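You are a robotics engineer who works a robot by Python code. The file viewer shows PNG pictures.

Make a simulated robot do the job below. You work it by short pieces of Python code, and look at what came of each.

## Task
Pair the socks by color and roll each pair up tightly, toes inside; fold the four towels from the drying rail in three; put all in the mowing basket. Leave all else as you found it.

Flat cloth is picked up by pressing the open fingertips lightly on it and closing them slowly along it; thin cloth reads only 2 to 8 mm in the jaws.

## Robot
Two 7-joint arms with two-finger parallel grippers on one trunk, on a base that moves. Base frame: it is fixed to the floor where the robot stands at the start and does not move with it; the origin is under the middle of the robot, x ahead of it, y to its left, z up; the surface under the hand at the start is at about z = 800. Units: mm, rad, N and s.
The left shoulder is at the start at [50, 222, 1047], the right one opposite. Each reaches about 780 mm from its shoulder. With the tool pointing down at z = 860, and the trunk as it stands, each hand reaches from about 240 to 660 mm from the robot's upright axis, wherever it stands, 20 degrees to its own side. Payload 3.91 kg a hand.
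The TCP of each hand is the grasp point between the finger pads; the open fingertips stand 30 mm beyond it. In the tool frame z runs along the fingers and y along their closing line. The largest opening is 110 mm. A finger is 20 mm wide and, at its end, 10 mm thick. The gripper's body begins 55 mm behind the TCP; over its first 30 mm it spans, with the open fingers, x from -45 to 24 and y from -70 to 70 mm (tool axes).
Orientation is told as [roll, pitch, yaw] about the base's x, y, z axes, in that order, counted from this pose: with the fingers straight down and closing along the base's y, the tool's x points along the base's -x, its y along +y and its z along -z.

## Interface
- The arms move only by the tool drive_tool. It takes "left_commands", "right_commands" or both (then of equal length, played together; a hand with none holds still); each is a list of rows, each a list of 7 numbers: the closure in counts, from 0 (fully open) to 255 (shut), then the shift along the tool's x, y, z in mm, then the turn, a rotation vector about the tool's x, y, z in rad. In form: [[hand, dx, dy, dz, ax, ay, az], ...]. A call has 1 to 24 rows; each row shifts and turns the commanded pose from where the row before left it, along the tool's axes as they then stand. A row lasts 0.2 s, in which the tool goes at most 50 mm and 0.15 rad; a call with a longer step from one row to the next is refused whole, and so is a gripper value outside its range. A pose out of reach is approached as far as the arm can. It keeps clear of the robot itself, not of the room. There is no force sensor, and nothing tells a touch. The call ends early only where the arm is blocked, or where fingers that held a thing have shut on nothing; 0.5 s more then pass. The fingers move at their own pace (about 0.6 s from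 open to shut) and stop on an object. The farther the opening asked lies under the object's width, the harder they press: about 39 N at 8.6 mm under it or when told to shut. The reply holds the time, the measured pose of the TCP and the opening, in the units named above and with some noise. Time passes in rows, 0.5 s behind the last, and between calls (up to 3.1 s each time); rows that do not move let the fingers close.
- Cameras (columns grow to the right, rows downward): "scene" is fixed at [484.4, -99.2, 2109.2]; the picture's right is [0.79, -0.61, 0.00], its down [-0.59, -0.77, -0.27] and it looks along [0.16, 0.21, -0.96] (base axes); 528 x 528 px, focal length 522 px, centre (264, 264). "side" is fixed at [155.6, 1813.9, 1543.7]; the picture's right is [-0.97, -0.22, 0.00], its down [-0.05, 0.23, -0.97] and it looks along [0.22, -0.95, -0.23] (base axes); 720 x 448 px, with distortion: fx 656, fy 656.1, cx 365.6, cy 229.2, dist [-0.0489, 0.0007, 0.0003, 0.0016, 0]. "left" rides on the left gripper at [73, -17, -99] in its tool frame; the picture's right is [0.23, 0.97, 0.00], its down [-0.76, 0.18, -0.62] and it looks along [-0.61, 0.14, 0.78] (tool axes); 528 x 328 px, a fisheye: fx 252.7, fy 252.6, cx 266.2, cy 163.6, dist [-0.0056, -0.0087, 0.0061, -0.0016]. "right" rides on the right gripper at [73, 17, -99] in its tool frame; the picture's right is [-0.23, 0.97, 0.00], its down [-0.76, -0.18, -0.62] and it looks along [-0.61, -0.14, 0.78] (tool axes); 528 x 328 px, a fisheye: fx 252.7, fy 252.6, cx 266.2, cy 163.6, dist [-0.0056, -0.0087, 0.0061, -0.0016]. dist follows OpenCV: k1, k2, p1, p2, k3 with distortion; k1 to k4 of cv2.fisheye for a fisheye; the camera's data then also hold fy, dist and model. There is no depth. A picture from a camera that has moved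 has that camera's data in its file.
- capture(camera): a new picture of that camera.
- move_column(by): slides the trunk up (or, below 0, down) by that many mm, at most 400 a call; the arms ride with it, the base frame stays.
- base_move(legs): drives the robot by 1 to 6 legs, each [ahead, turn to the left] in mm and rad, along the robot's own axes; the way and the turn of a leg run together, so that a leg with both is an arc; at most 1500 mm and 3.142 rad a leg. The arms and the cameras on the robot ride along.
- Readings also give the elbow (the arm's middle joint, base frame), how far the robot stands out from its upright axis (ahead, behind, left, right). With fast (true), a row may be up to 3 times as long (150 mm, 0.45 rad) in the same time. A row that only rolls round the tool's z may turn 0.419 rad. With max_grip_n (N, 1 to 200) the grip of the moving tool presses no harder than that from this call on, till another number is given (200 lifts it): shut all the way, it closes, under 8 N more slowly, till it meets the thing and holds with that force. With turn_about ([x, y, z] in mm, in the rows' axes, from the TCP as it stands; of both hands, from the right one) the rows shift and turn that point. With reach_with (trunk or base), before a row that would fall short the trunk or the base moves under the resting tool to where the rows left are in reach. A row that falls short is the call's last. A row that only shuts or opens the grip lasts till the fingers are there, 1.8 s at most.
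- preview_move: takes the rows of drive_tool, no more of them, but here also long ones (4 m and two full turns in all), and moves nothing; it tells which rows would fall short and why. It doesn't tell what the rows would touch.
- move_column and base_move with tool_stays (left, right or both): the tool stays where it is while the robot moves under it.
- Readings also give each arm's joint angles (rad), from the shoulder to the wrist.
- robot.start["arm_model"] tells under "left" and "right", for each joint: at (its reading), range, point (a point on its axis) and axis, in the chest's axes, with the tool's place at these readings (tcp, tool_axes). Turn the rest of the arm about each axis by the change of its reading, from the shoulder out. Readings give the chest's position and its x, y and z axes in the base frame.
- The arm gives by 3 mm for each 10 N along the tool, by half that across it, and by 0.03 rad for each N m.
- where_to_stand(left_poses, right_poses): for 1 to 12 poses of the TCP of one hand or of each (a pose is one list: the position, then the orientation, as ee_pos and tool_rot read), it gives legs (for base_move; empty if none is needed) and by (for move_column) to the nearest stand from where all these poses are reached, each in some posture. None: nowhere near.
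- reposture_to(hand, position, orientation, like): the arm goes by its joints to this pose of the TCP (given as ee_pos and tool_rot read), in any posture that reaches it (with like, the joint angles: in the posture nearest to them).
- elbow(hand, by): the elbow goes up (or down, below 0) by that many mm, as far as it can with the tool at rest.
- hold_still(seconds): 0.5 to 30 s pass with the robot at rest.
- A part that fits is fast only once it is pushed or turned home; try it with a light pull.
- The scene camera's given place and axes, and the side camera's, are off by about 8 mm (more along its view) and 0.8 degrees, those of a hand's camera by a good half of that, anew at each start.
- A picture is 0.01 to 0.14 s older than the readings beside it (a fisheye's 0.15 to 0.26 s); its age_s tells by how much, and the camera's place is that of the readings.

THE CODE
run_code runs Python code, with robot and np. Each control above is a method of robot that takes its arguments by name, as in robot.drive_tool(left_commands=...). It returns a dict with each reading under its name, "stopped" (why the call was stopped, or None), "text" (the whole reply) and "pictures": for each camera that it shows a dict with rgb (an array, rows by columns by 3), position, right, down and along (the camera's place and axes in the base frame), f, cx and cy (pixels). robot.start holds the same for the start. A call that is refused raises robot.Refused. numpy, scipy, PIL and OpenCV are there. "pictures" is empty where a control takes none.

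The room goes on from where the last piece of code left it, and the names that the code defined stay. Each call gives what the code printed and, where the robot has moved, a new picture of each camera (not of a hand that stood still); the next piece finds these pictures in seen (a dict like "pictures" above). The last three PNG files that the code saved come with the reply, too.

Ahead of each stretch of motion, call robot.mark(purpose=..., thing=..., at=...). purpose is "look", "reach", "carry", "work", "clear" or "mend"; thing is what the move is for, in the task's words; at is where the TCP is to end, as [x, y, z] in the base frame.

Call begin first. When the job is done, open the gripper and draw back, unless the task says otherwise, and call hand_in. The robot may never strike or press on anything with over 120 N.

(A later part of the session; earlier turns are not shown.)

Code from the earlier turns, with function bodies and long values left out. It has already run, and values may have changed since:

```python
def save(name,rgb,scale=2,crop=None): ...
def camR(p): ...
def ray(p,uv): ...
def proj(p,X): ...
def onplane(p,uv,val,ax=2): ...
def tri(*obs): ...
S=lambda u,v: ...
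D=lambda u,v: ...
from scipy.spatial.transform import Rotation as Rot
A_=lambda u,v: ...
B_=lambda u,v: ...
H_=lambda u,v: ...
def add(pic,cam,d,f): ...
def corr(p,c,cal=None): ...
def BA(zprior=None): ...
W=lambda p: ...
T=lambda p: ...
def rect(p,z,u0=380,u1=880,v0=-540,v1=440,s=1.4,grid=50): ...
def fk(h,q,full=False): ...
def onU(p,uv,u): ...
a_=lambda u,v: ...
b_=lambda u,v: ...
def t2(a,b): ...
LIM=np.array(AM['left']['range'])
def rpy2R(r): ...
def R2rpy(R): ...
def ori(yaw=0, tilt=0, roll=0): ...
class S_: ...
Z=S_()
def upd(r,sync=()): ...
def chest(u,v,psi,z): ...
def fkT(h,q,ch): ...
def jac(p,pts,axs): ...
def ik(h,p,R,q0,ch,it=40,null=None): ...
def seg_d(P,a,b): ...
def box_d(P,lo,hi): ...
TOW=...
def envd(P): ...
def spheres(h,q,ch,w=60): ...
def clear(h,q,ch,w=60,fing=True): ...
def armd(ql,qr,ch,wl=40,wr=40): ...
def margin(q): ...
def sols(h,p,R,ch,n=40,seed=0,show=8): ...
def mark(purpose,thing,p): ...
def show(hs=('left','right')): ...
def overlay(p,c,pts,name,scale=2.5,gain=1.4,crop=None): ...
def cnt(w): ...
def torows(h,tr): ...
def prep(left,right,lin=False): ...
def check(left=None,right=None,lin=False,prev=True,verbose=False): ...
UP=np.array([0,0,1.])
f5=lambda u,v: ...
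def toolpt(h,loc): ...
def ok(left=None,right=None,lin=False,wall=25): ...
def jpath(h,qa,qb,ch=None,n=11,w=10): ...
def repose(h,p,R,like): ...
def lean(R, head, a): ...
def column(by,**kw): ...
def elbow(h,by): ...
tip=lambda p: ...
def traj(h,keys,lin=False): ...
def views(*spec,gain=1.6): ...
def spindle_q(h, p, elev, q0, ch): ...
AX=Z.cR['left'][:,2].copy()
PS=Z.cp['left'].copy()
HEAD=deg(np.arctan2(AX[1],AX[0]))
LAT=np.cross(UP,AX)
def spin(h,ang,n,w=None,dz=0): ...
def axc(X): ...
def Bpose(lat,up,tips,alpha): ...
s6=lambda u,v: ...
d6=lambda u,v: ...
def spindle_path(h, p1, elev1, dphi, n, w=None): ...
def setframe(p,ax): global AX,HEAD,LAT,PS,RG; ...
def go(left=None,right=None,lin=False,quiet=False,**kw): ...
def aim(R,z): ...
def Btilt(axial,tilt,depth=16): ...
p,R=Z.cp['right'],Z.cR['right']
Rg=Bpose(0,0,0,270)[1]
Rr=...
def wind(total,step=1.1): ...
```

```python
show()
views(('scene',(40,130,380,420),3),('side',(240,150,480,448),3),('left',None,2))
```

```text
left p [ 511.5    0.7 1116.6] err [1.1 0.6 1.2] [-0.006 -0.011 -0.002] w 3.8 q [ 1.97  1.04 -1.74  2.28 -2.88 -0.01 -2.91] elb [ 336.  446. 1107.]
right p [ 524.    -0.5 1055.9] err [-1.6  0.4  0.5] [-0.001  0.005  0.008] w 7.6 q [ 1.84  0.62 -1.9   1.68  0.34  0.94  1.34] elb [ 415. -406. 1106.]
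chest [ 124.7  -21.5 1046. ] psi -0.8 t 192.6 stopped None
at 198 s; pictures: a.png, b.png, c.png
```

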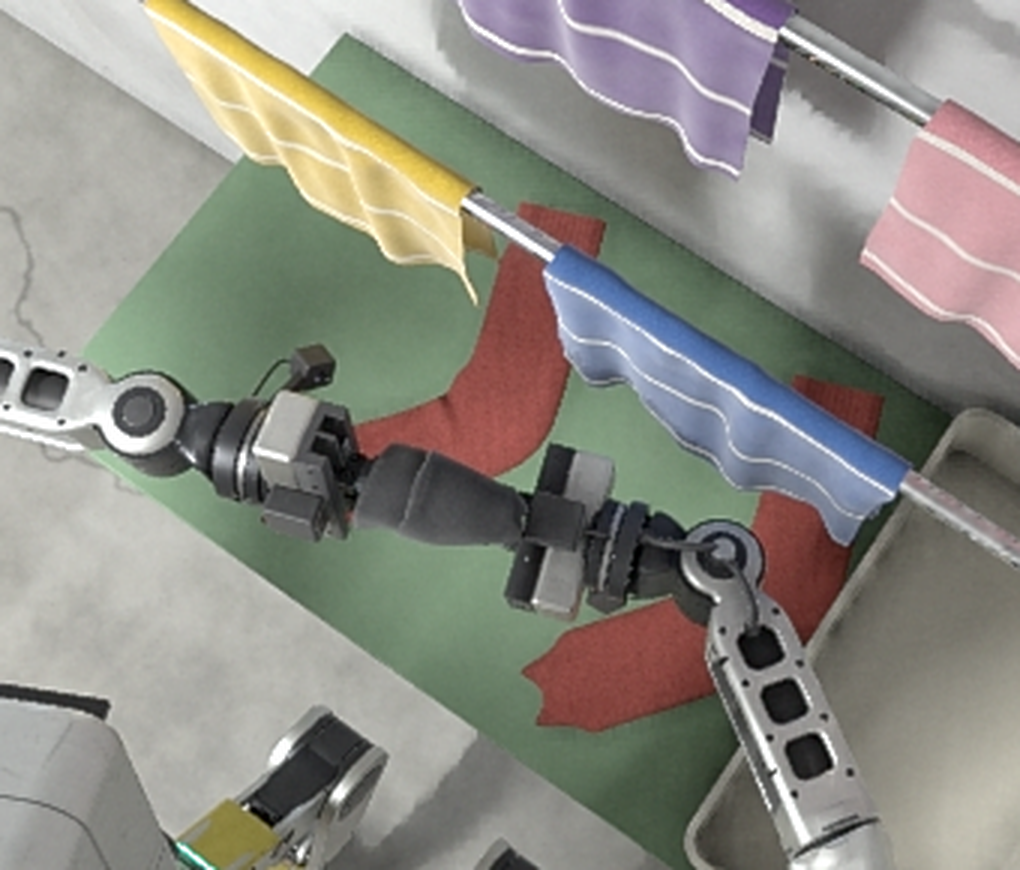

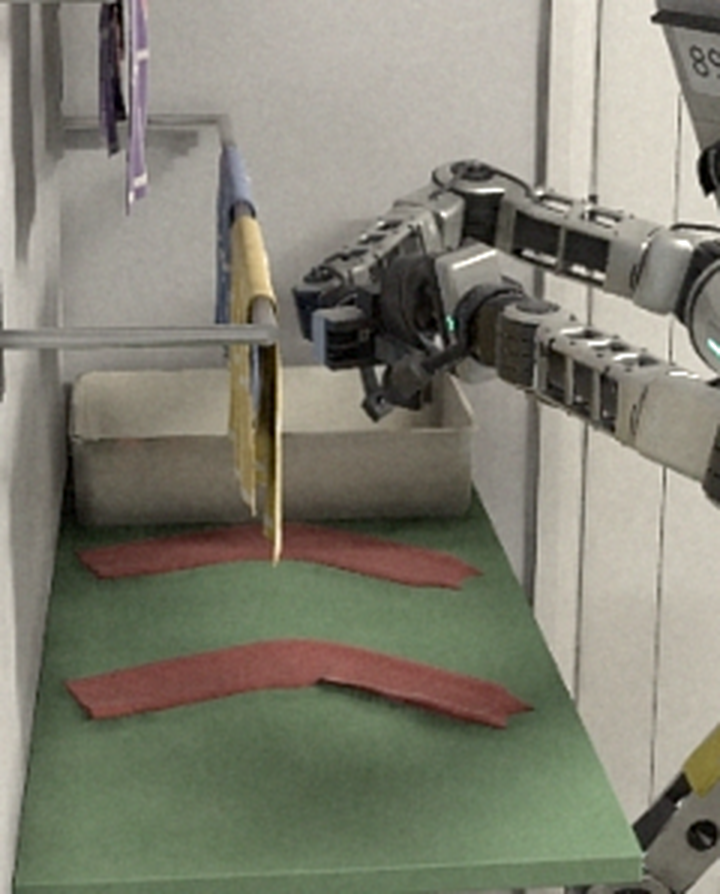

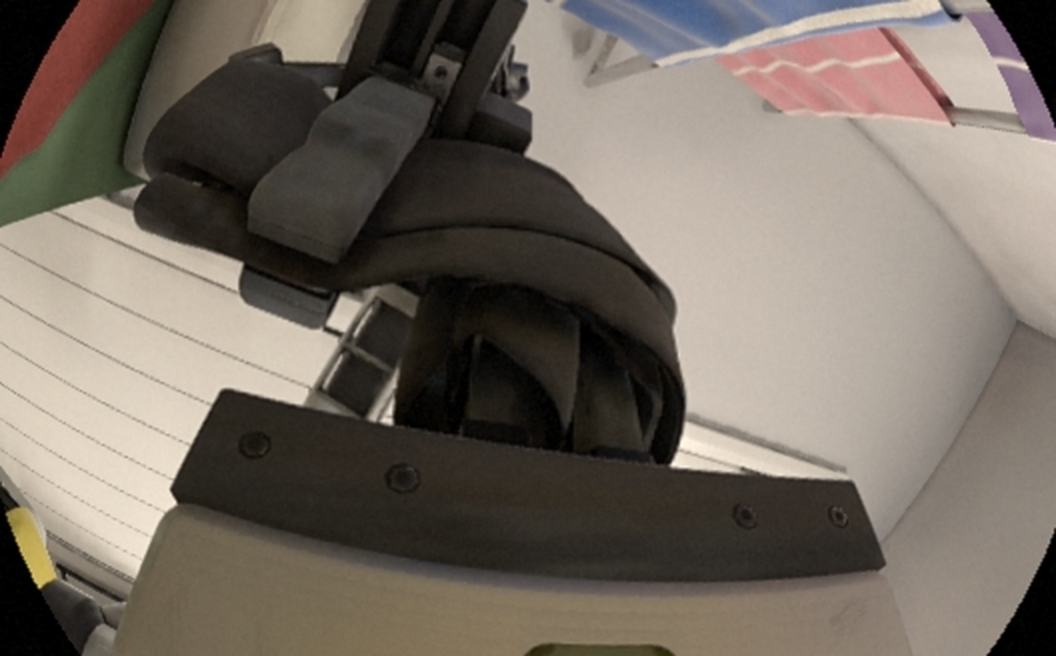

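```python
print(TOW, PS,AX,LAT,HEAD)
views(('right',None,2),('scene',None,2),('side',None,2))
```

```text
{'yellow': ([660, 76, 985], [700, 333, 1200]), 'blue': ([660, -247, 990], [700, 9, 1200]), 'purple': ([760, -82, 1222], [797, 185, 1430]), 'pink': ([760, -422, 1235], [797, -160, 1430])} [ 510.3942173     0.18152196 1115.4       ] [ 0.32616092 -0.94531426  0.        ] [ 0.94531426  0.32616092 -0.        ] -70.96407613428428
at 198 s; pictures: a.png, b.png, c.png
```

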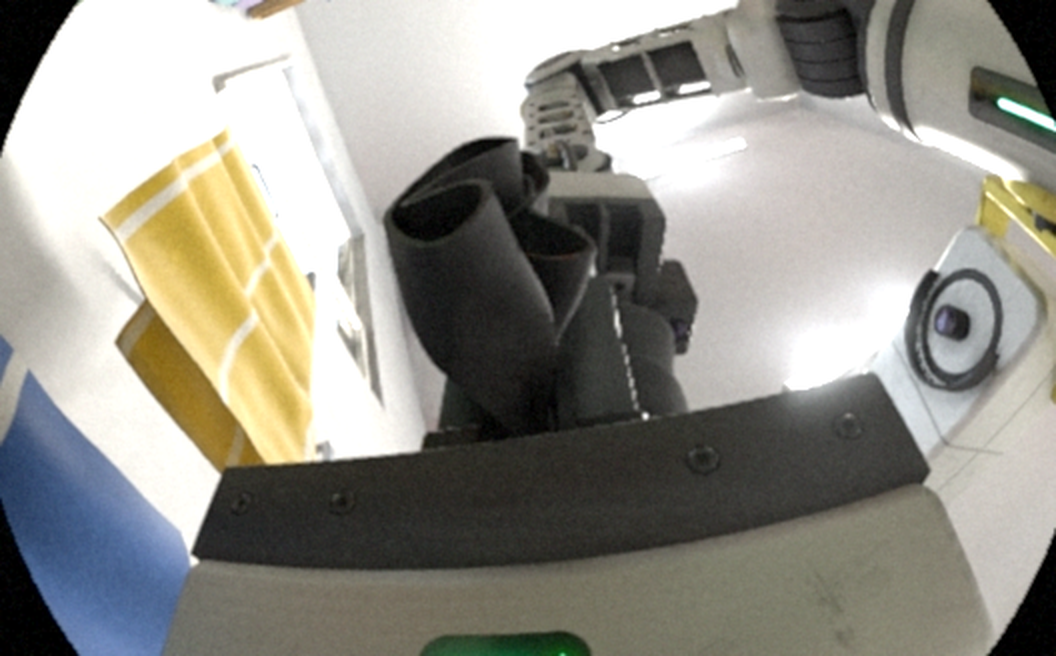

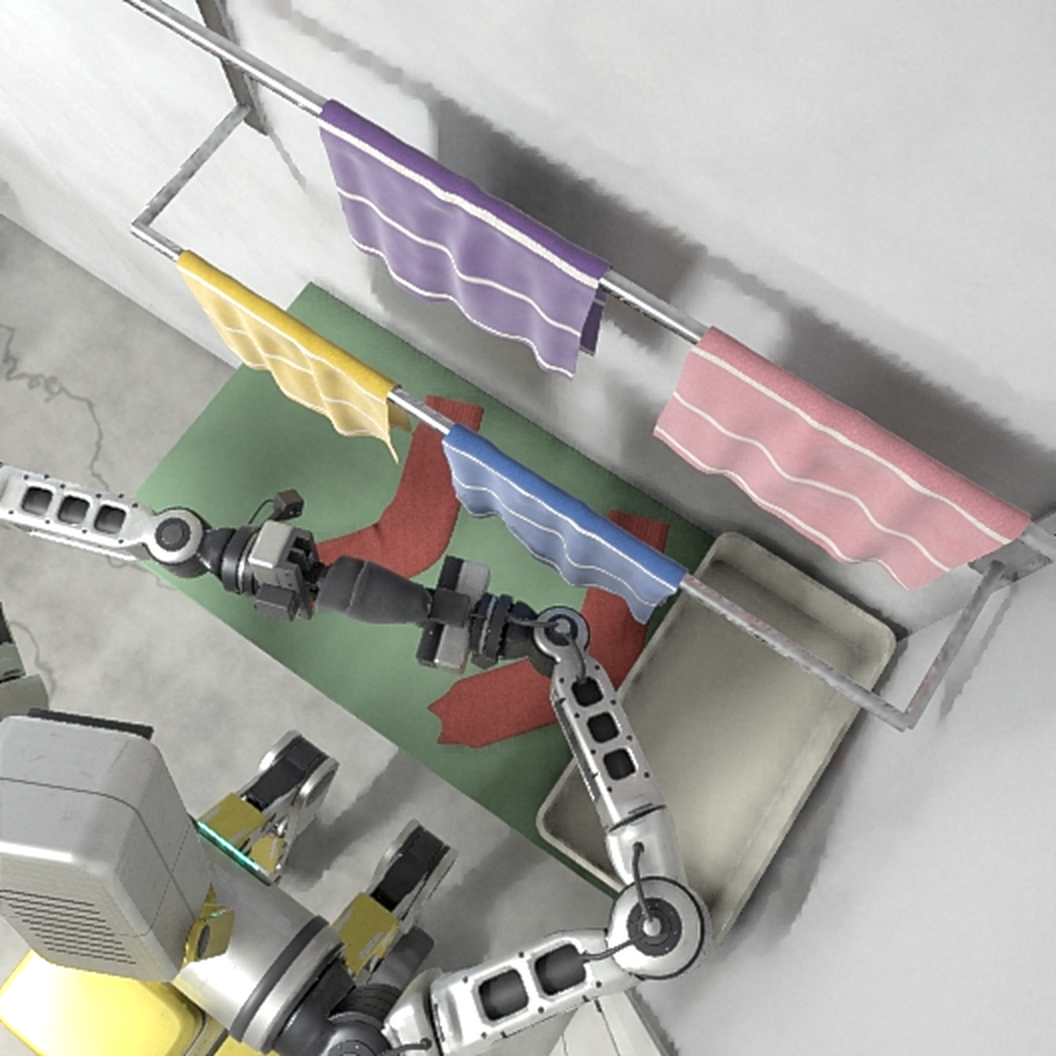

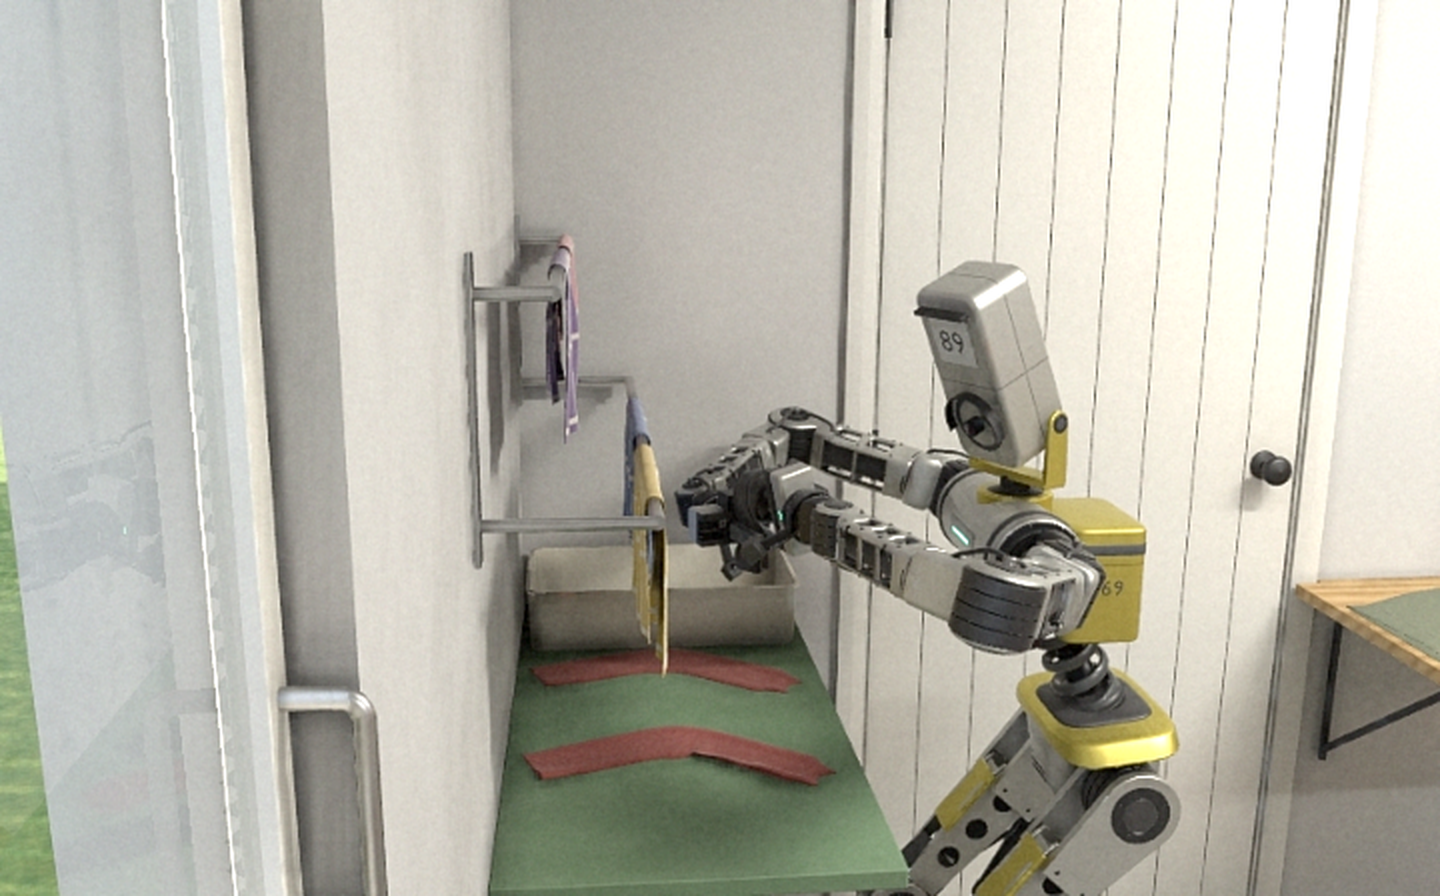

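```python
print(LIM.round(2))
def RP(a,l,h): return PS+(a+30)*AX+l*LAT+h*UP
def RO(t,ln): return lean(ori(HEAD+180,t,0),HEAD+270,ln)
def swing(ln=30,a1=-20,depth=16):
    Rf=RO(0,ln); pf=RP(a1,2,0)+(depth-30)*Rf[:,2]
    return [(3,RP(-19,10,-57),RO(90,0),92),(6,RP(-10,6,-22),RO(74,0),100),(10,RP(-5,6,8),RO(46,ln*.25),100),(14,RP(-12,8,15),RO(20,ln*.65),96),(18,pf,Rf,80)]
for ln in (0,15,30):
    print('lean',ln); check(None,swing(ln))
```

```text
[[-1.15  2.97]
 [-0.4   2.57]
 [-2.57  2.57]
 [ 0.03  2.51]
 [-2.86  2.86]
 [-2.01  2.01]
 [-3.    3.  ]]
lean 0
right n 18 step 15 mm 0.122 rad ikerr 0.0 marg 0.28 q [ 2.69 -0.06 -2.28  1.25 -0.3   1.55  2.05] elb [ 314. -214. 1307.] {'blue': (25, 1)}
arm-arm 31
every row is in reach
lean 15
right n 18 step 15 mm 0.123 rad ikerr 0.0 marg 0.13 q [ 2.51 -0.16 -2.28  0.95 -0.26  1.88  2.03] elb [ 355. -185. 1274.] {'blue': (25, 1)}
arm-arm 31
every row is in reach
lean 30
right n 18 step 15 mm 0.126 rad ikerr 43.9 marg 0.02 q [ 2.56 -0.25 -2.55  1.02  0.02  1.91  1.89] elb [ 344. -161. 1275.] {'blue': (25, 1)}
arm-arm 22
right hand would fall short: row 17, 18 (row 17: joint 6 at its end (1 is at the shoulder); short by 3.0 mm and 0.105 rad; the last pose is in reach with the trunk moved by 100.0 mm; with reach_with the robot looks for a place from which the rows are in reach)
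at 198 s; pictures: scene, side
```

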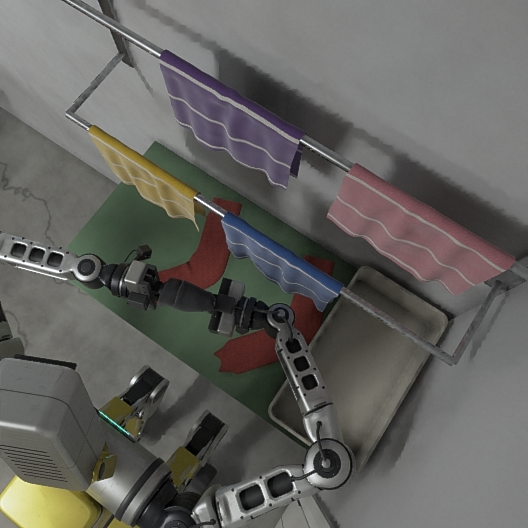

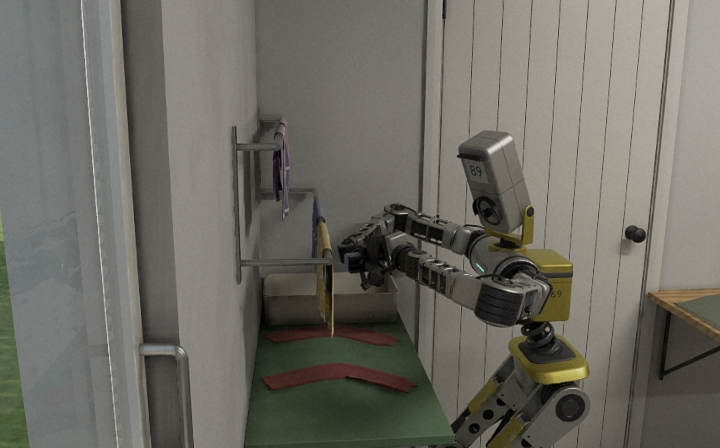

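```python
k=swing(12,-20,17)
ok(None,k)
mark('reach','black sock roll',k[-1][1])
go(None,k)
views(('right',None,2),('left',None,2),('side',(290,170,450,340),5))
```

```text
right n 18 step 15 mm 0.123 rad ikerr 0.0 marg 0.20 q [ 2.55 -0.13 -2.28  1.02 -0.27  1.81  2.03] elb [ 347. -192. 1282.] {'blue': (25, 1)}
arm-arm 31
every row is in reach
right p [ 517.1   -6.4 1128.8] err [-1.   1.4  0.7] [-0.002  0.011  0.005] w 79.4 q [ 2.52 -0.12 -2.22  1.01 -0.31  1.83  2.06] elb [ 353. -195. 1277.]
chest [ 124.7  -21.1 1045.7] psi -0.8 t 202.1 stopped None
at 204 s; pictures: scene, right, side, a.png, b.png, c.png
```

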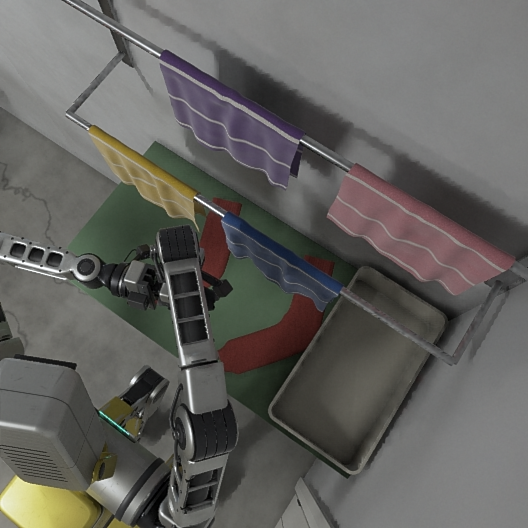

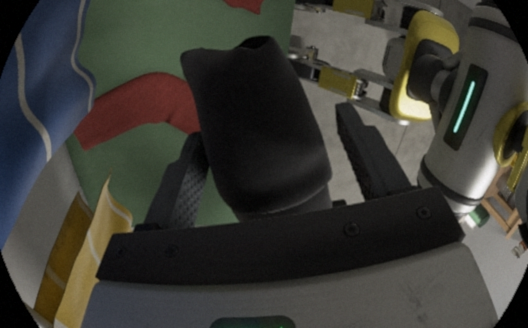

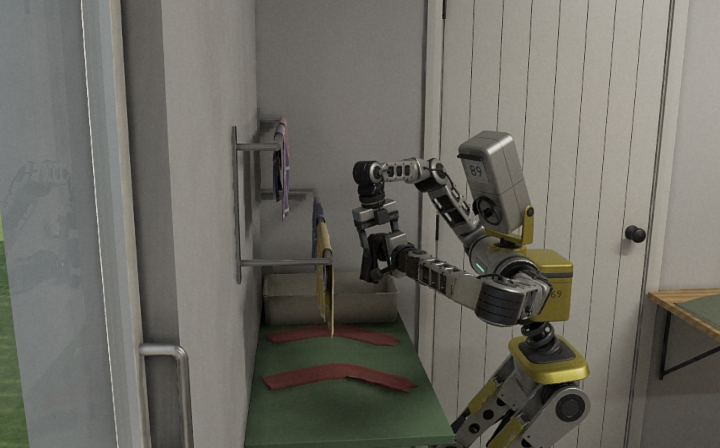

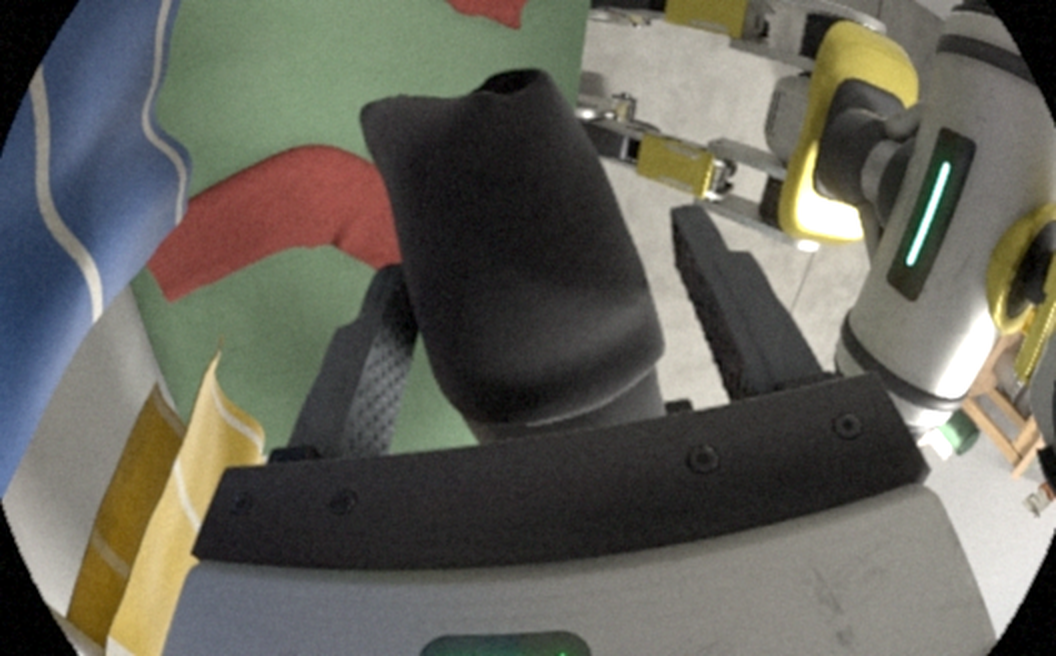

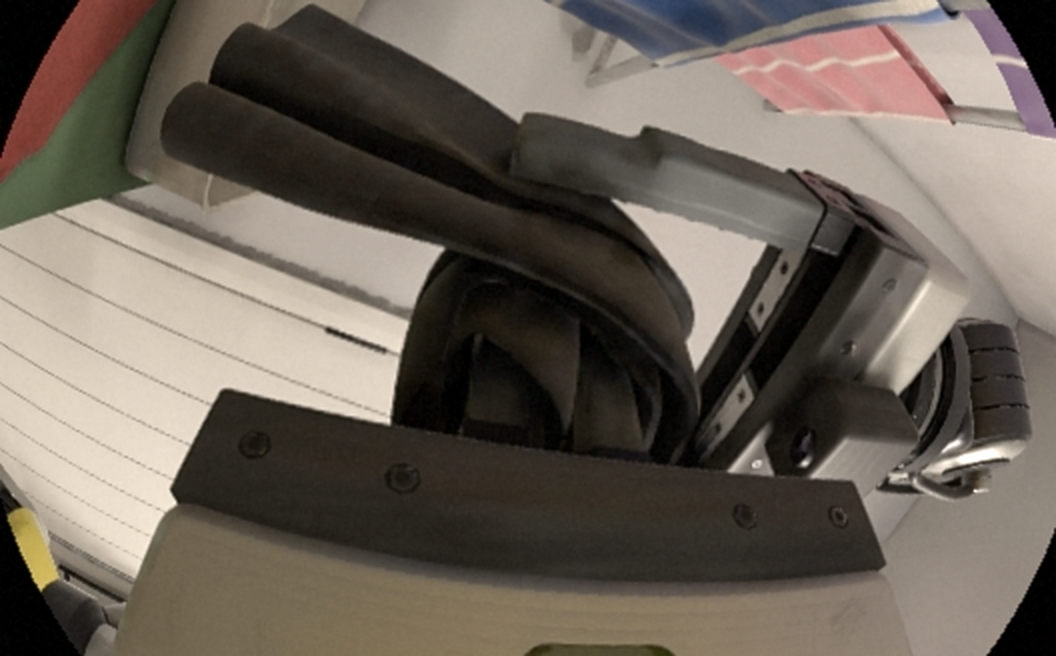

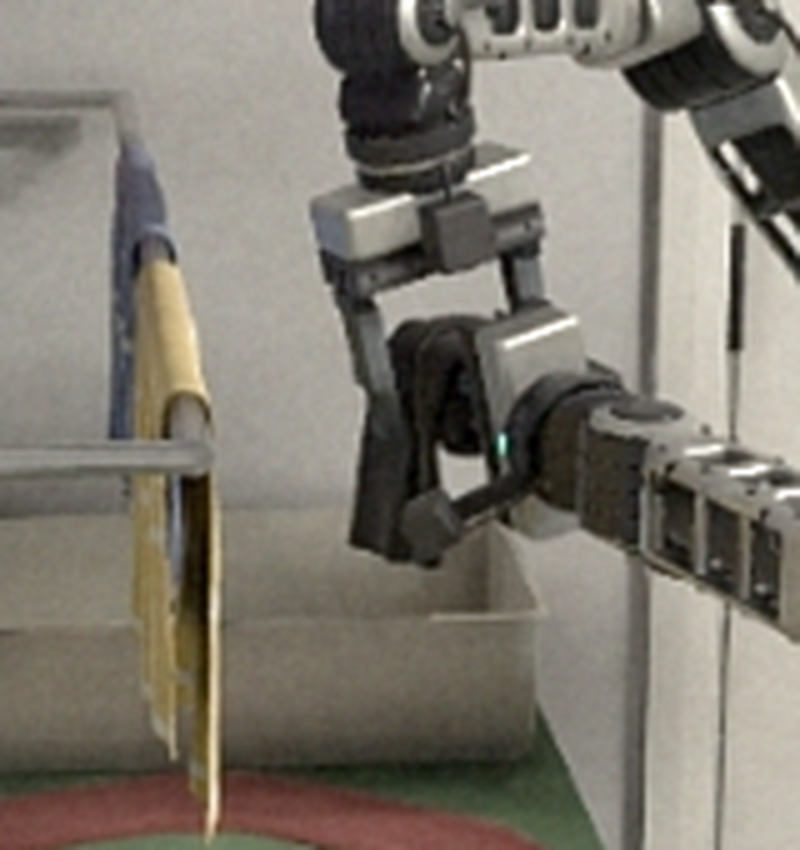

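```python
mark('reach','black sock roll',Z.cp['right'])
go(None,[(2,Z.cp['right']+2*Z.cR['right'][:,2],None,62),(5,None,None,44),(7,None,None,44)],lin=True,max_grip_n=6)
show(('left',))
views(('right',None,2),('left',None,2),('side',(290,170,450,340),5))
```

```text
right p [ 516.5   -7.1 1126.3] err [-1.2  0.7  0.1] [0.004 0.005 0.003] w 46.0 q [ 2.52 -0.11 -2.22  1.03 -0.31  1.81  2.06] elb [ 352. -198. 1279.]
chest [ 124.7  -21.5 1045.7] psi -0.8 t 207.8 stopped None
left p [ 510.9    1.  1116.8] err [0.5 0.8 1.4] [-0.004 -0.011 -0.002] w 3.8 q [ 1.98  1.05 -1.74  2.28 -2.88 -0.01 -2.91] elb [ 335.  446. 1108.]
chest [ 124.7  -21.5 1045.7] psi -0.8 t 207.8 stopped None
at 208 s; pictures: scene, right, side, a.png, b.png, c.png
```

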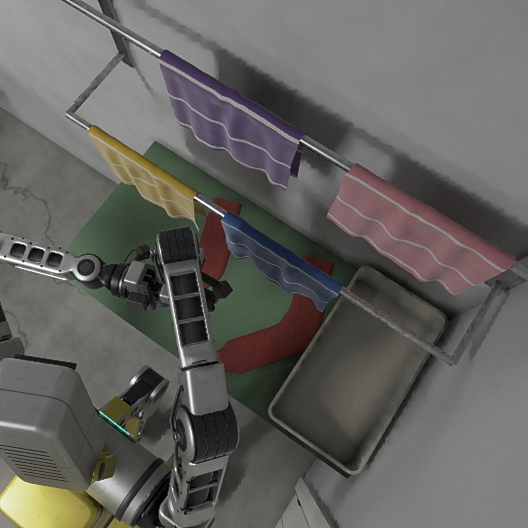

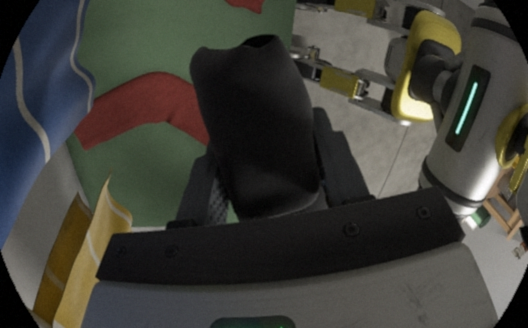

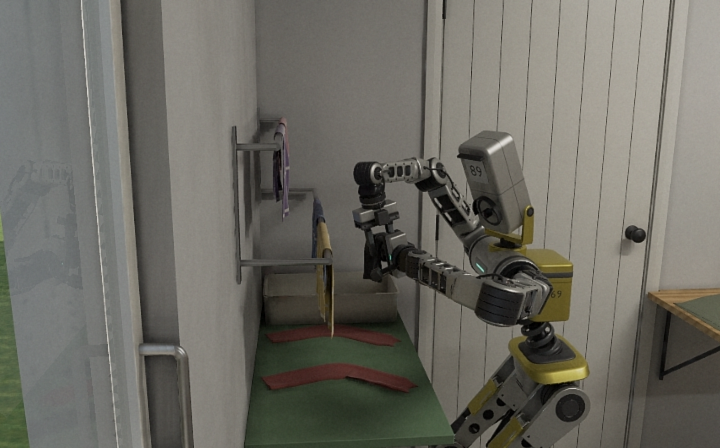

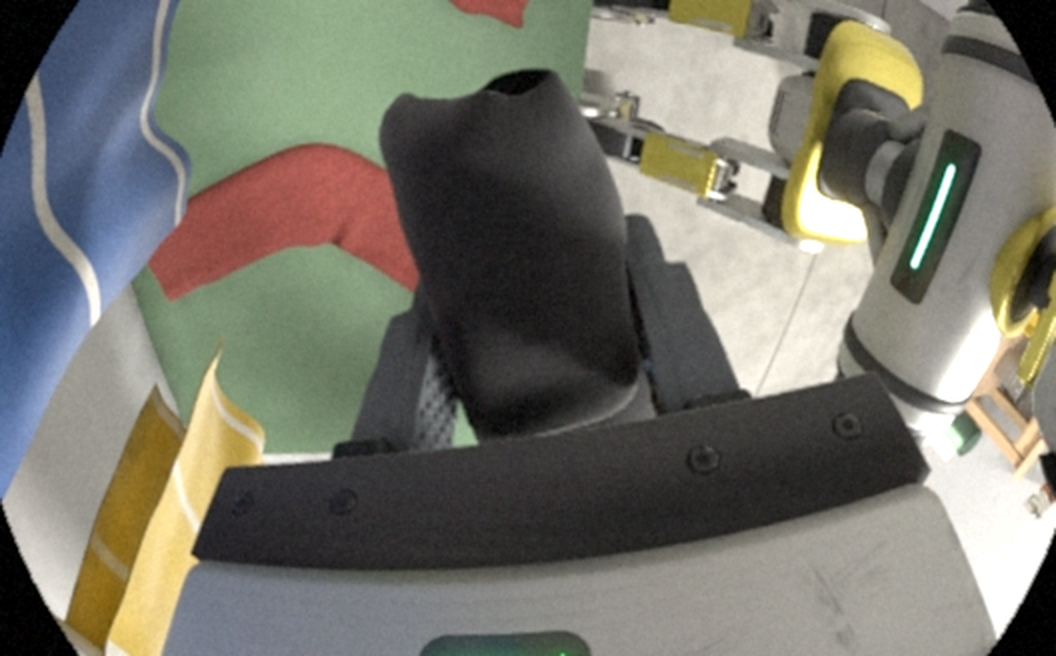

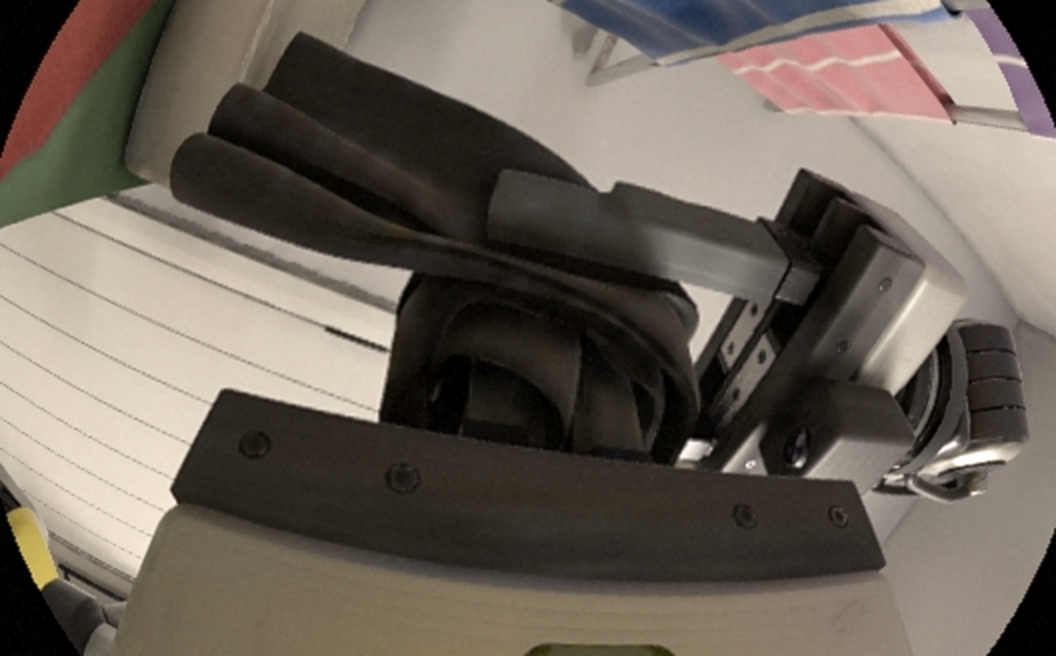

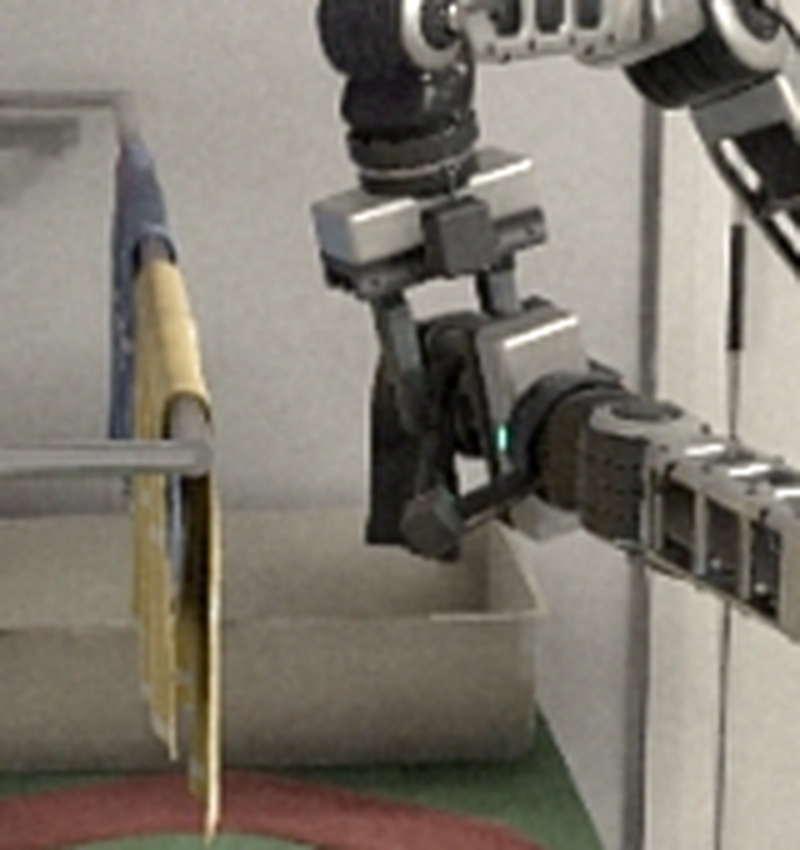

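```python
pl,Rl=Z.cp['left'].copy(),Z.cR['left'].copy()
Rb=Rl@Rot.from_euler('z',-.15).as_matrix()
k=[(2,pl,Rb,9),(4,pl,Rb,9),(9,pl-28*AX,Rb,9)]
check(k,None,lin=True)
mark('clear','black sock roll',pl-110*AX)
go(k,None,lin=True)
show(('right',))
views(('right',None,2),('left',None,2),('scene',(100,220,280,360),5))
```

```text
left n 9 step 6 mm 0.075 rad ikerr 0.0 marg 0.03 q [ 2.1   1.15 -1.87  2.32 -2.8  -0.08 -2.81] elb [ 305.  462. 1111.] {}
arm-arm 10
every row is in reach
!! ['stopped in row 4 (right hand): the held thing left the tool; the commanded pose is now the measured one']
left p [ 510.8    0.9 1117.3] err [  9.5 -25.7   1.9] [-0.001 -0.017 -0.001] w 8.7 q [ 1.98  1.05 -1.74  2.28 -2.8  -0.01 -2.84] elb [ 335.  446. 1109.]
right p [ 517.7   -7.  1126.4] err [0.  0.9 0.2] [-0.002  0.013  0.003] w 42.2 q [ 2.52 -0.12 -2.22  1.02 -0.31  1.82  2.06] elb [ 354. -195. 1277.]
chest [ 124.7  -21.5 1045.7] psi -0.8 t 209.3 stopped stopped in row 4 (right hand): the held thing left the tool; the commanded pose is now the measured one
Traceback (most recent call last):
  File "code72", line 7, in <module>
    go(k,None,lin=True)
    ~~^^^^^^^^^^^^^^^^^
  File "code58", line 12, in go
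    show(); upd(r,tuple(trs)); raise RuntimeError('stopped: %s'%r['stopped'])
                               ^^^^^^^^^^^^^^^^^^^^^^^^^^^^^^^^^^^^^^^^^^^^^^
RuntimeError: stopped: stopped in row 4 (right hand): the held thing left the tool; the commanded pose is now the measured one
at 210 s; pictures: scene, left, side
```

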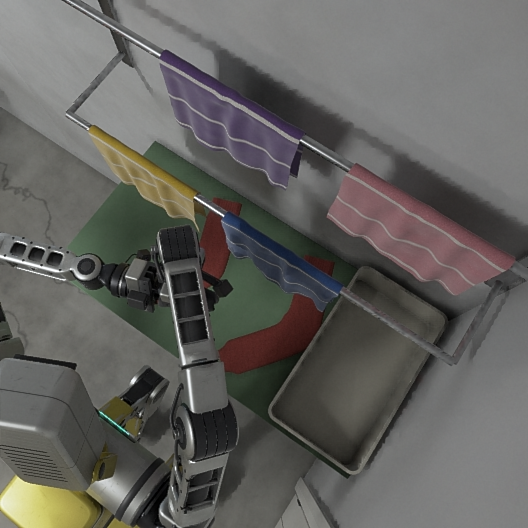

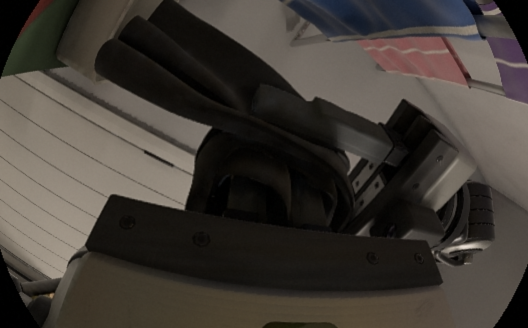

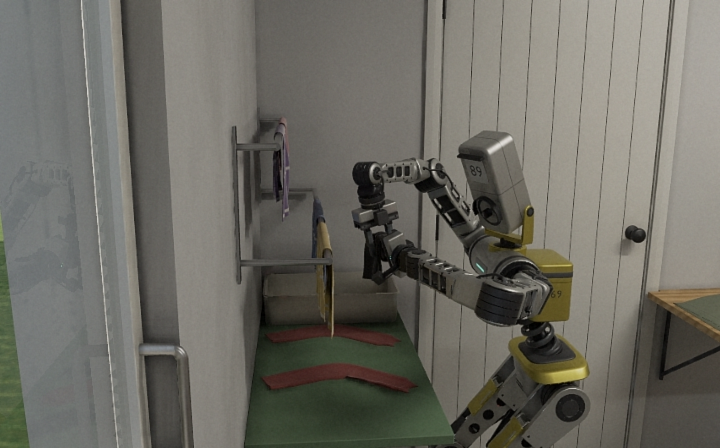

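```python
print(Z.r['text'])
upd(Z.r,('left','right'))
views(('right',None,2),('left',None,2),('side',(290,170,450,340),5))
```

```text
time_s: 209.3
left_ee_pos: [482.4, 167.8, 1117.3]
left_tool_rot: [1.578, -0.368, -2.48]
left_gripper_width: 8.7
left_joint angles: [1.981, 1.047, -1.745, 2.281, -2.805, -0.007, -2.838]
left_elbow: [171.0, 531.0, 1109.0]
right_ee_pos: [491.6, 162.6, 1126.4]
right_tool_rot: [0.222, -0.002, 2.239]
right_gripper_width: 42.2
right_joint angles: [2.519, -0.12, -2.225, 1.016, -0.312, 1.824, 2.061]
right_elbow: [398.0, -69.0, 1277.0]
left joints allow a turn about the tool's z of: [0.175, -6.283]
trunk travel left (down, up): [-288.0, 195.0]
robot x, y, heading: [125.3, 21.1, 0.317]
stands out: [490.0, 290.0, 530.0, 290.0]
chest position: [124.9, 20.5, 1045.7]
chest axes: [[0.9495, 0.3137, 0.0], [-0.3137, 0.9495, 0.0], [0.0, 0.0, 1.0]]
stopped in row 4 (right hand): the held thing left the tool; the commanded pose is now the measured one
at 210 s; pictures: a.png, b.png, c.png
```

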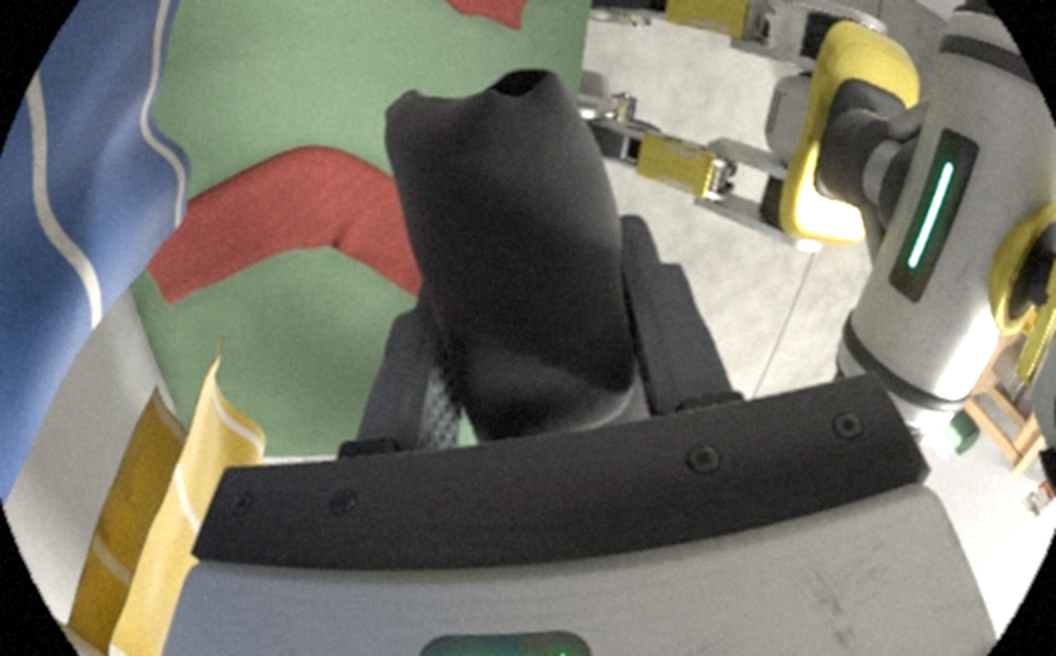

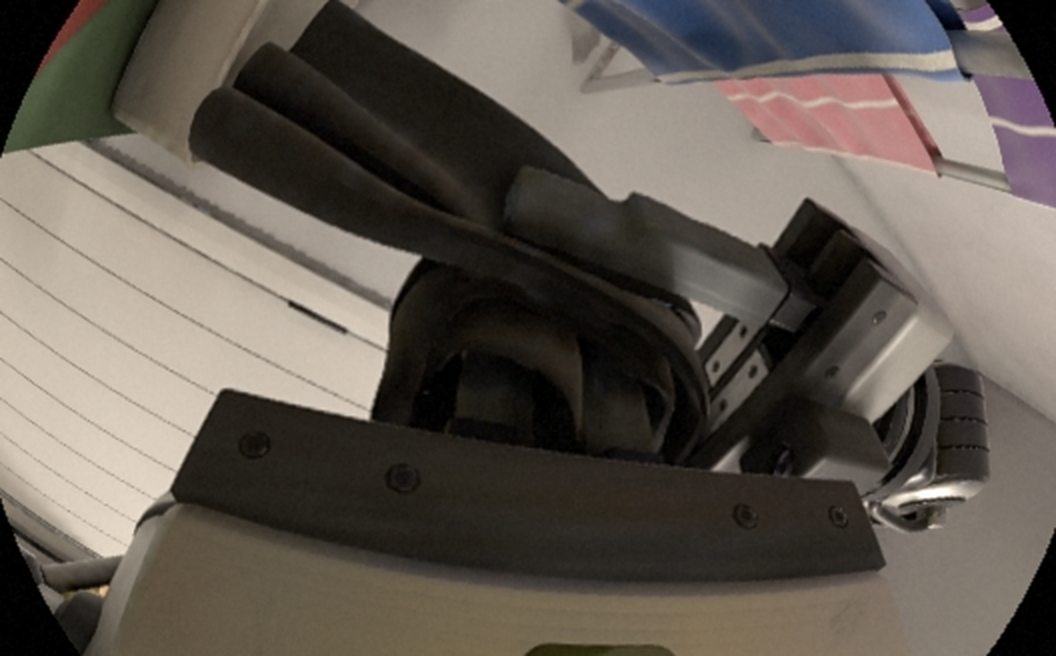

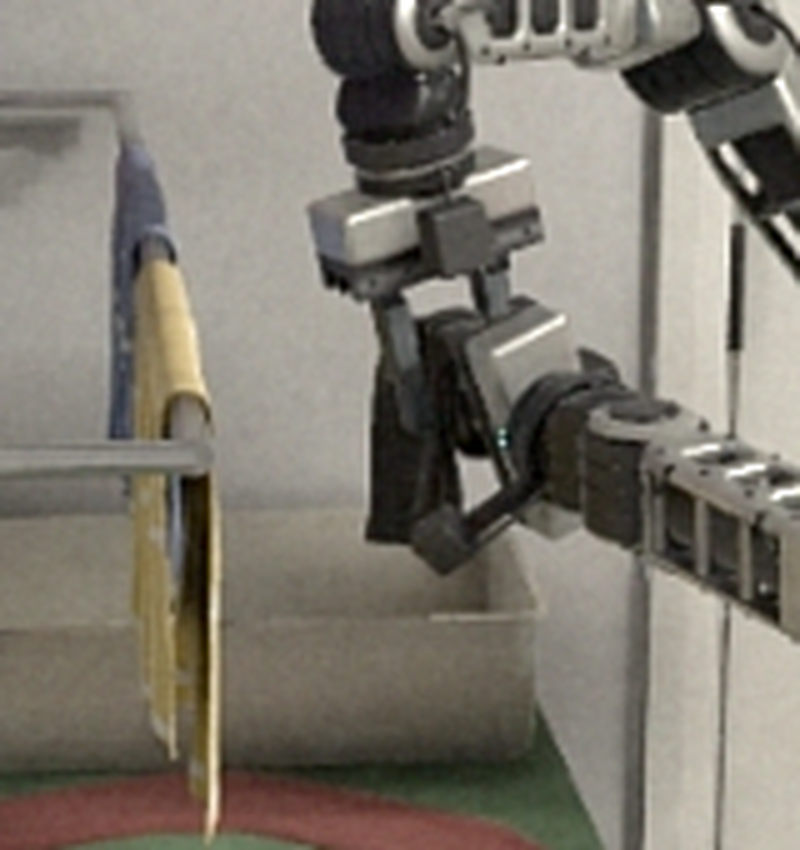

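```python
Z.gw['left']=9
pl,Rl=Z.cp['left'].copy(),Z.cR['left'].copy()
k=[(5,pl-26*AX,Rl,9)]
go(k,None,lin=True)
show(('right',))
views(('right',None,2),('left',None,2),('side',(290,170,450,340),5))
```

```text
left p [ 501.8   25.6 1117.2] err [-0.4  0.1 -0.1] [-0.001  0.002  0.   ] w 8.7 q [ 2.08  1.14 -1.84  2.32 -2.81 -0.08 -2.82] elb [ 307.  461. 1109.]
chest [ 124.6  -21.4 1045.7] psi -0.8 t 211.3 stopped None
right p [ 517.7   -7.  1126.5] err [-0.1  0.   0.1] [0. 0. 0.] w 42.6 q [ 2.52 -0.12 -2.22  1.01 -0.31  1.82  2.06] elb [ 354. -195. 1277.]
chest [ 124.6  -21.4 1045.7] psi -0.8 t 211.3 stopped None
at 212 s; pictures: scene, left, side, a.png, b.png, c.png
```

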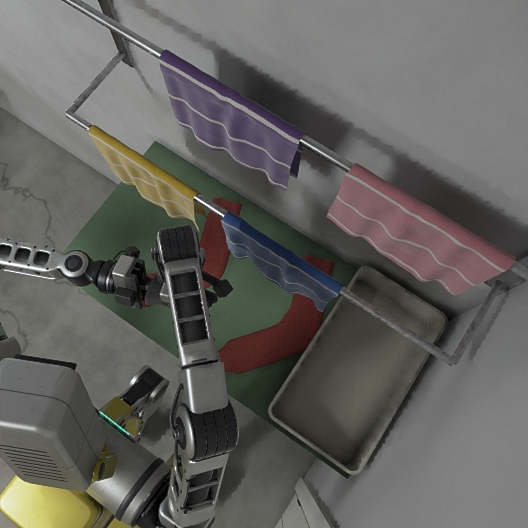

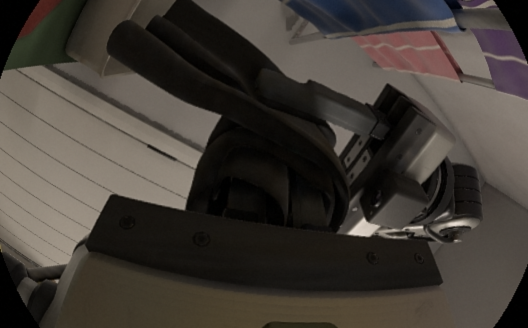

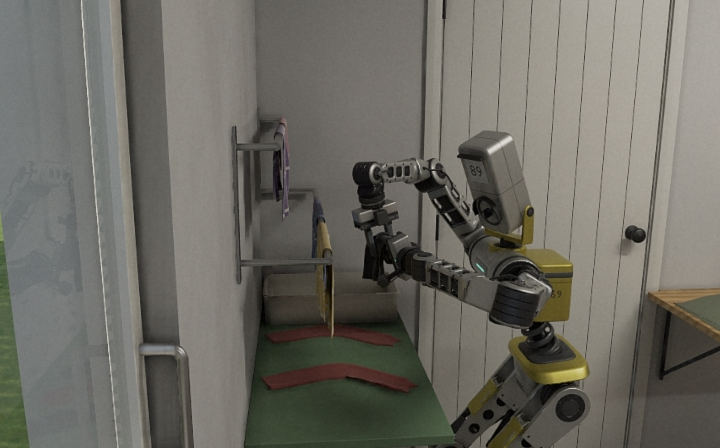

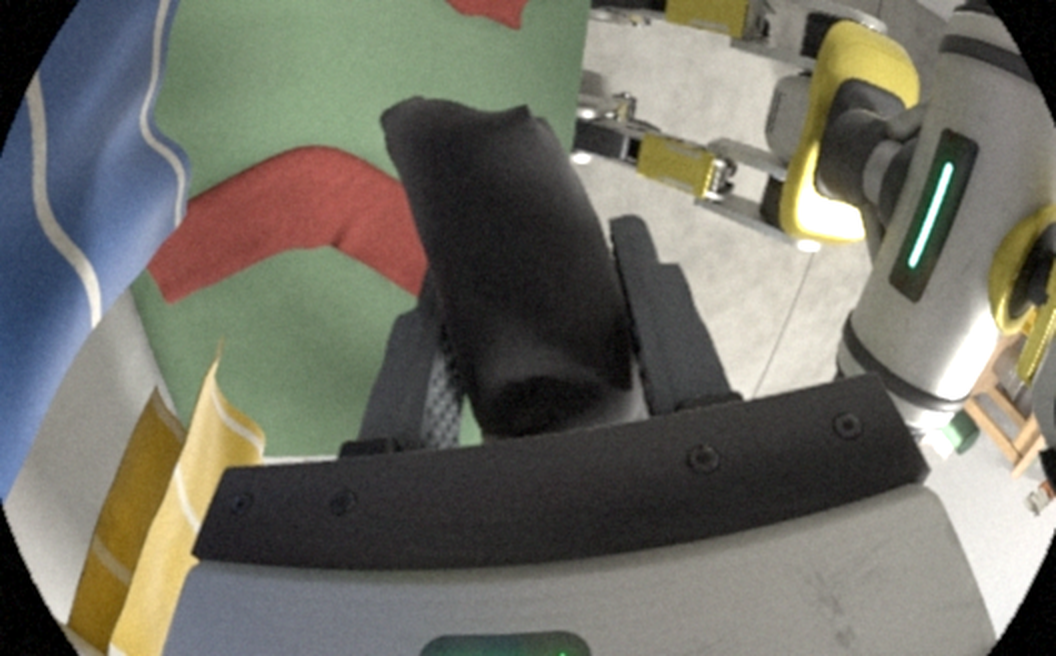

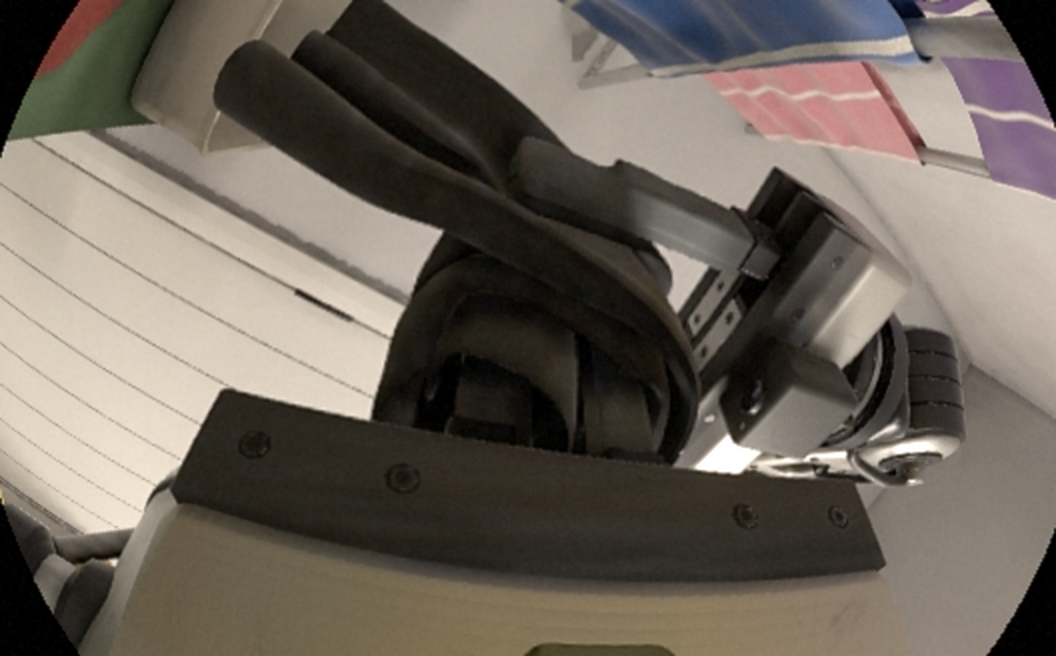

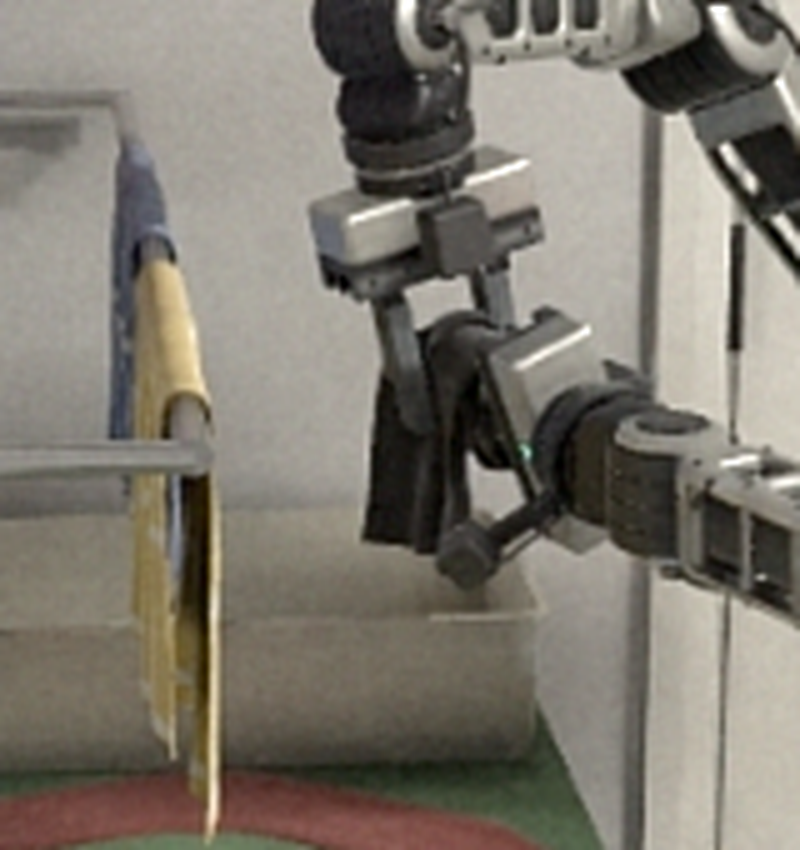

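```python
pr=Z.cp['right']
try:
    go(None,[(1,pr+3*AX,None,38),(4,None,None,14),(8,None,None,14)],lin=True,max_grip_n=15)
except RuntimeError as e: print(e)
show(('left',))
views(('right',None,2),('left',None,2),('side',(290,170,450,340),5))
```

```text
right p [ 517.7   -8.5 1126.3] err [-1.1  1.4 -0.1] [ 0.001 -0.002  0.004] w 35.0 q [ 2.52 -0.12 -2.22  1.02 -0.31  1.82  2.06] elb [ 353. -197. 1277.]
chest [ 124.7  -21.5 1045.7] psi -0.8 t 213.9 stopped None
left p [ 502.4   24.5 1116.9] err [ 0.1 -1.  -0.4] [ 0. -0. -0.] w 9.1 q [ 2.08  1.14 -1.84  2.31 -2.81 -0.08 -2.82] elb [ 308.  460. 1109.]
chest [ 124.7  -21.5 1045.7] psi -0.8 t 213.9 stopped None
at 214 s; pictures: scene, right, side, a.png, b.png, c.png
```

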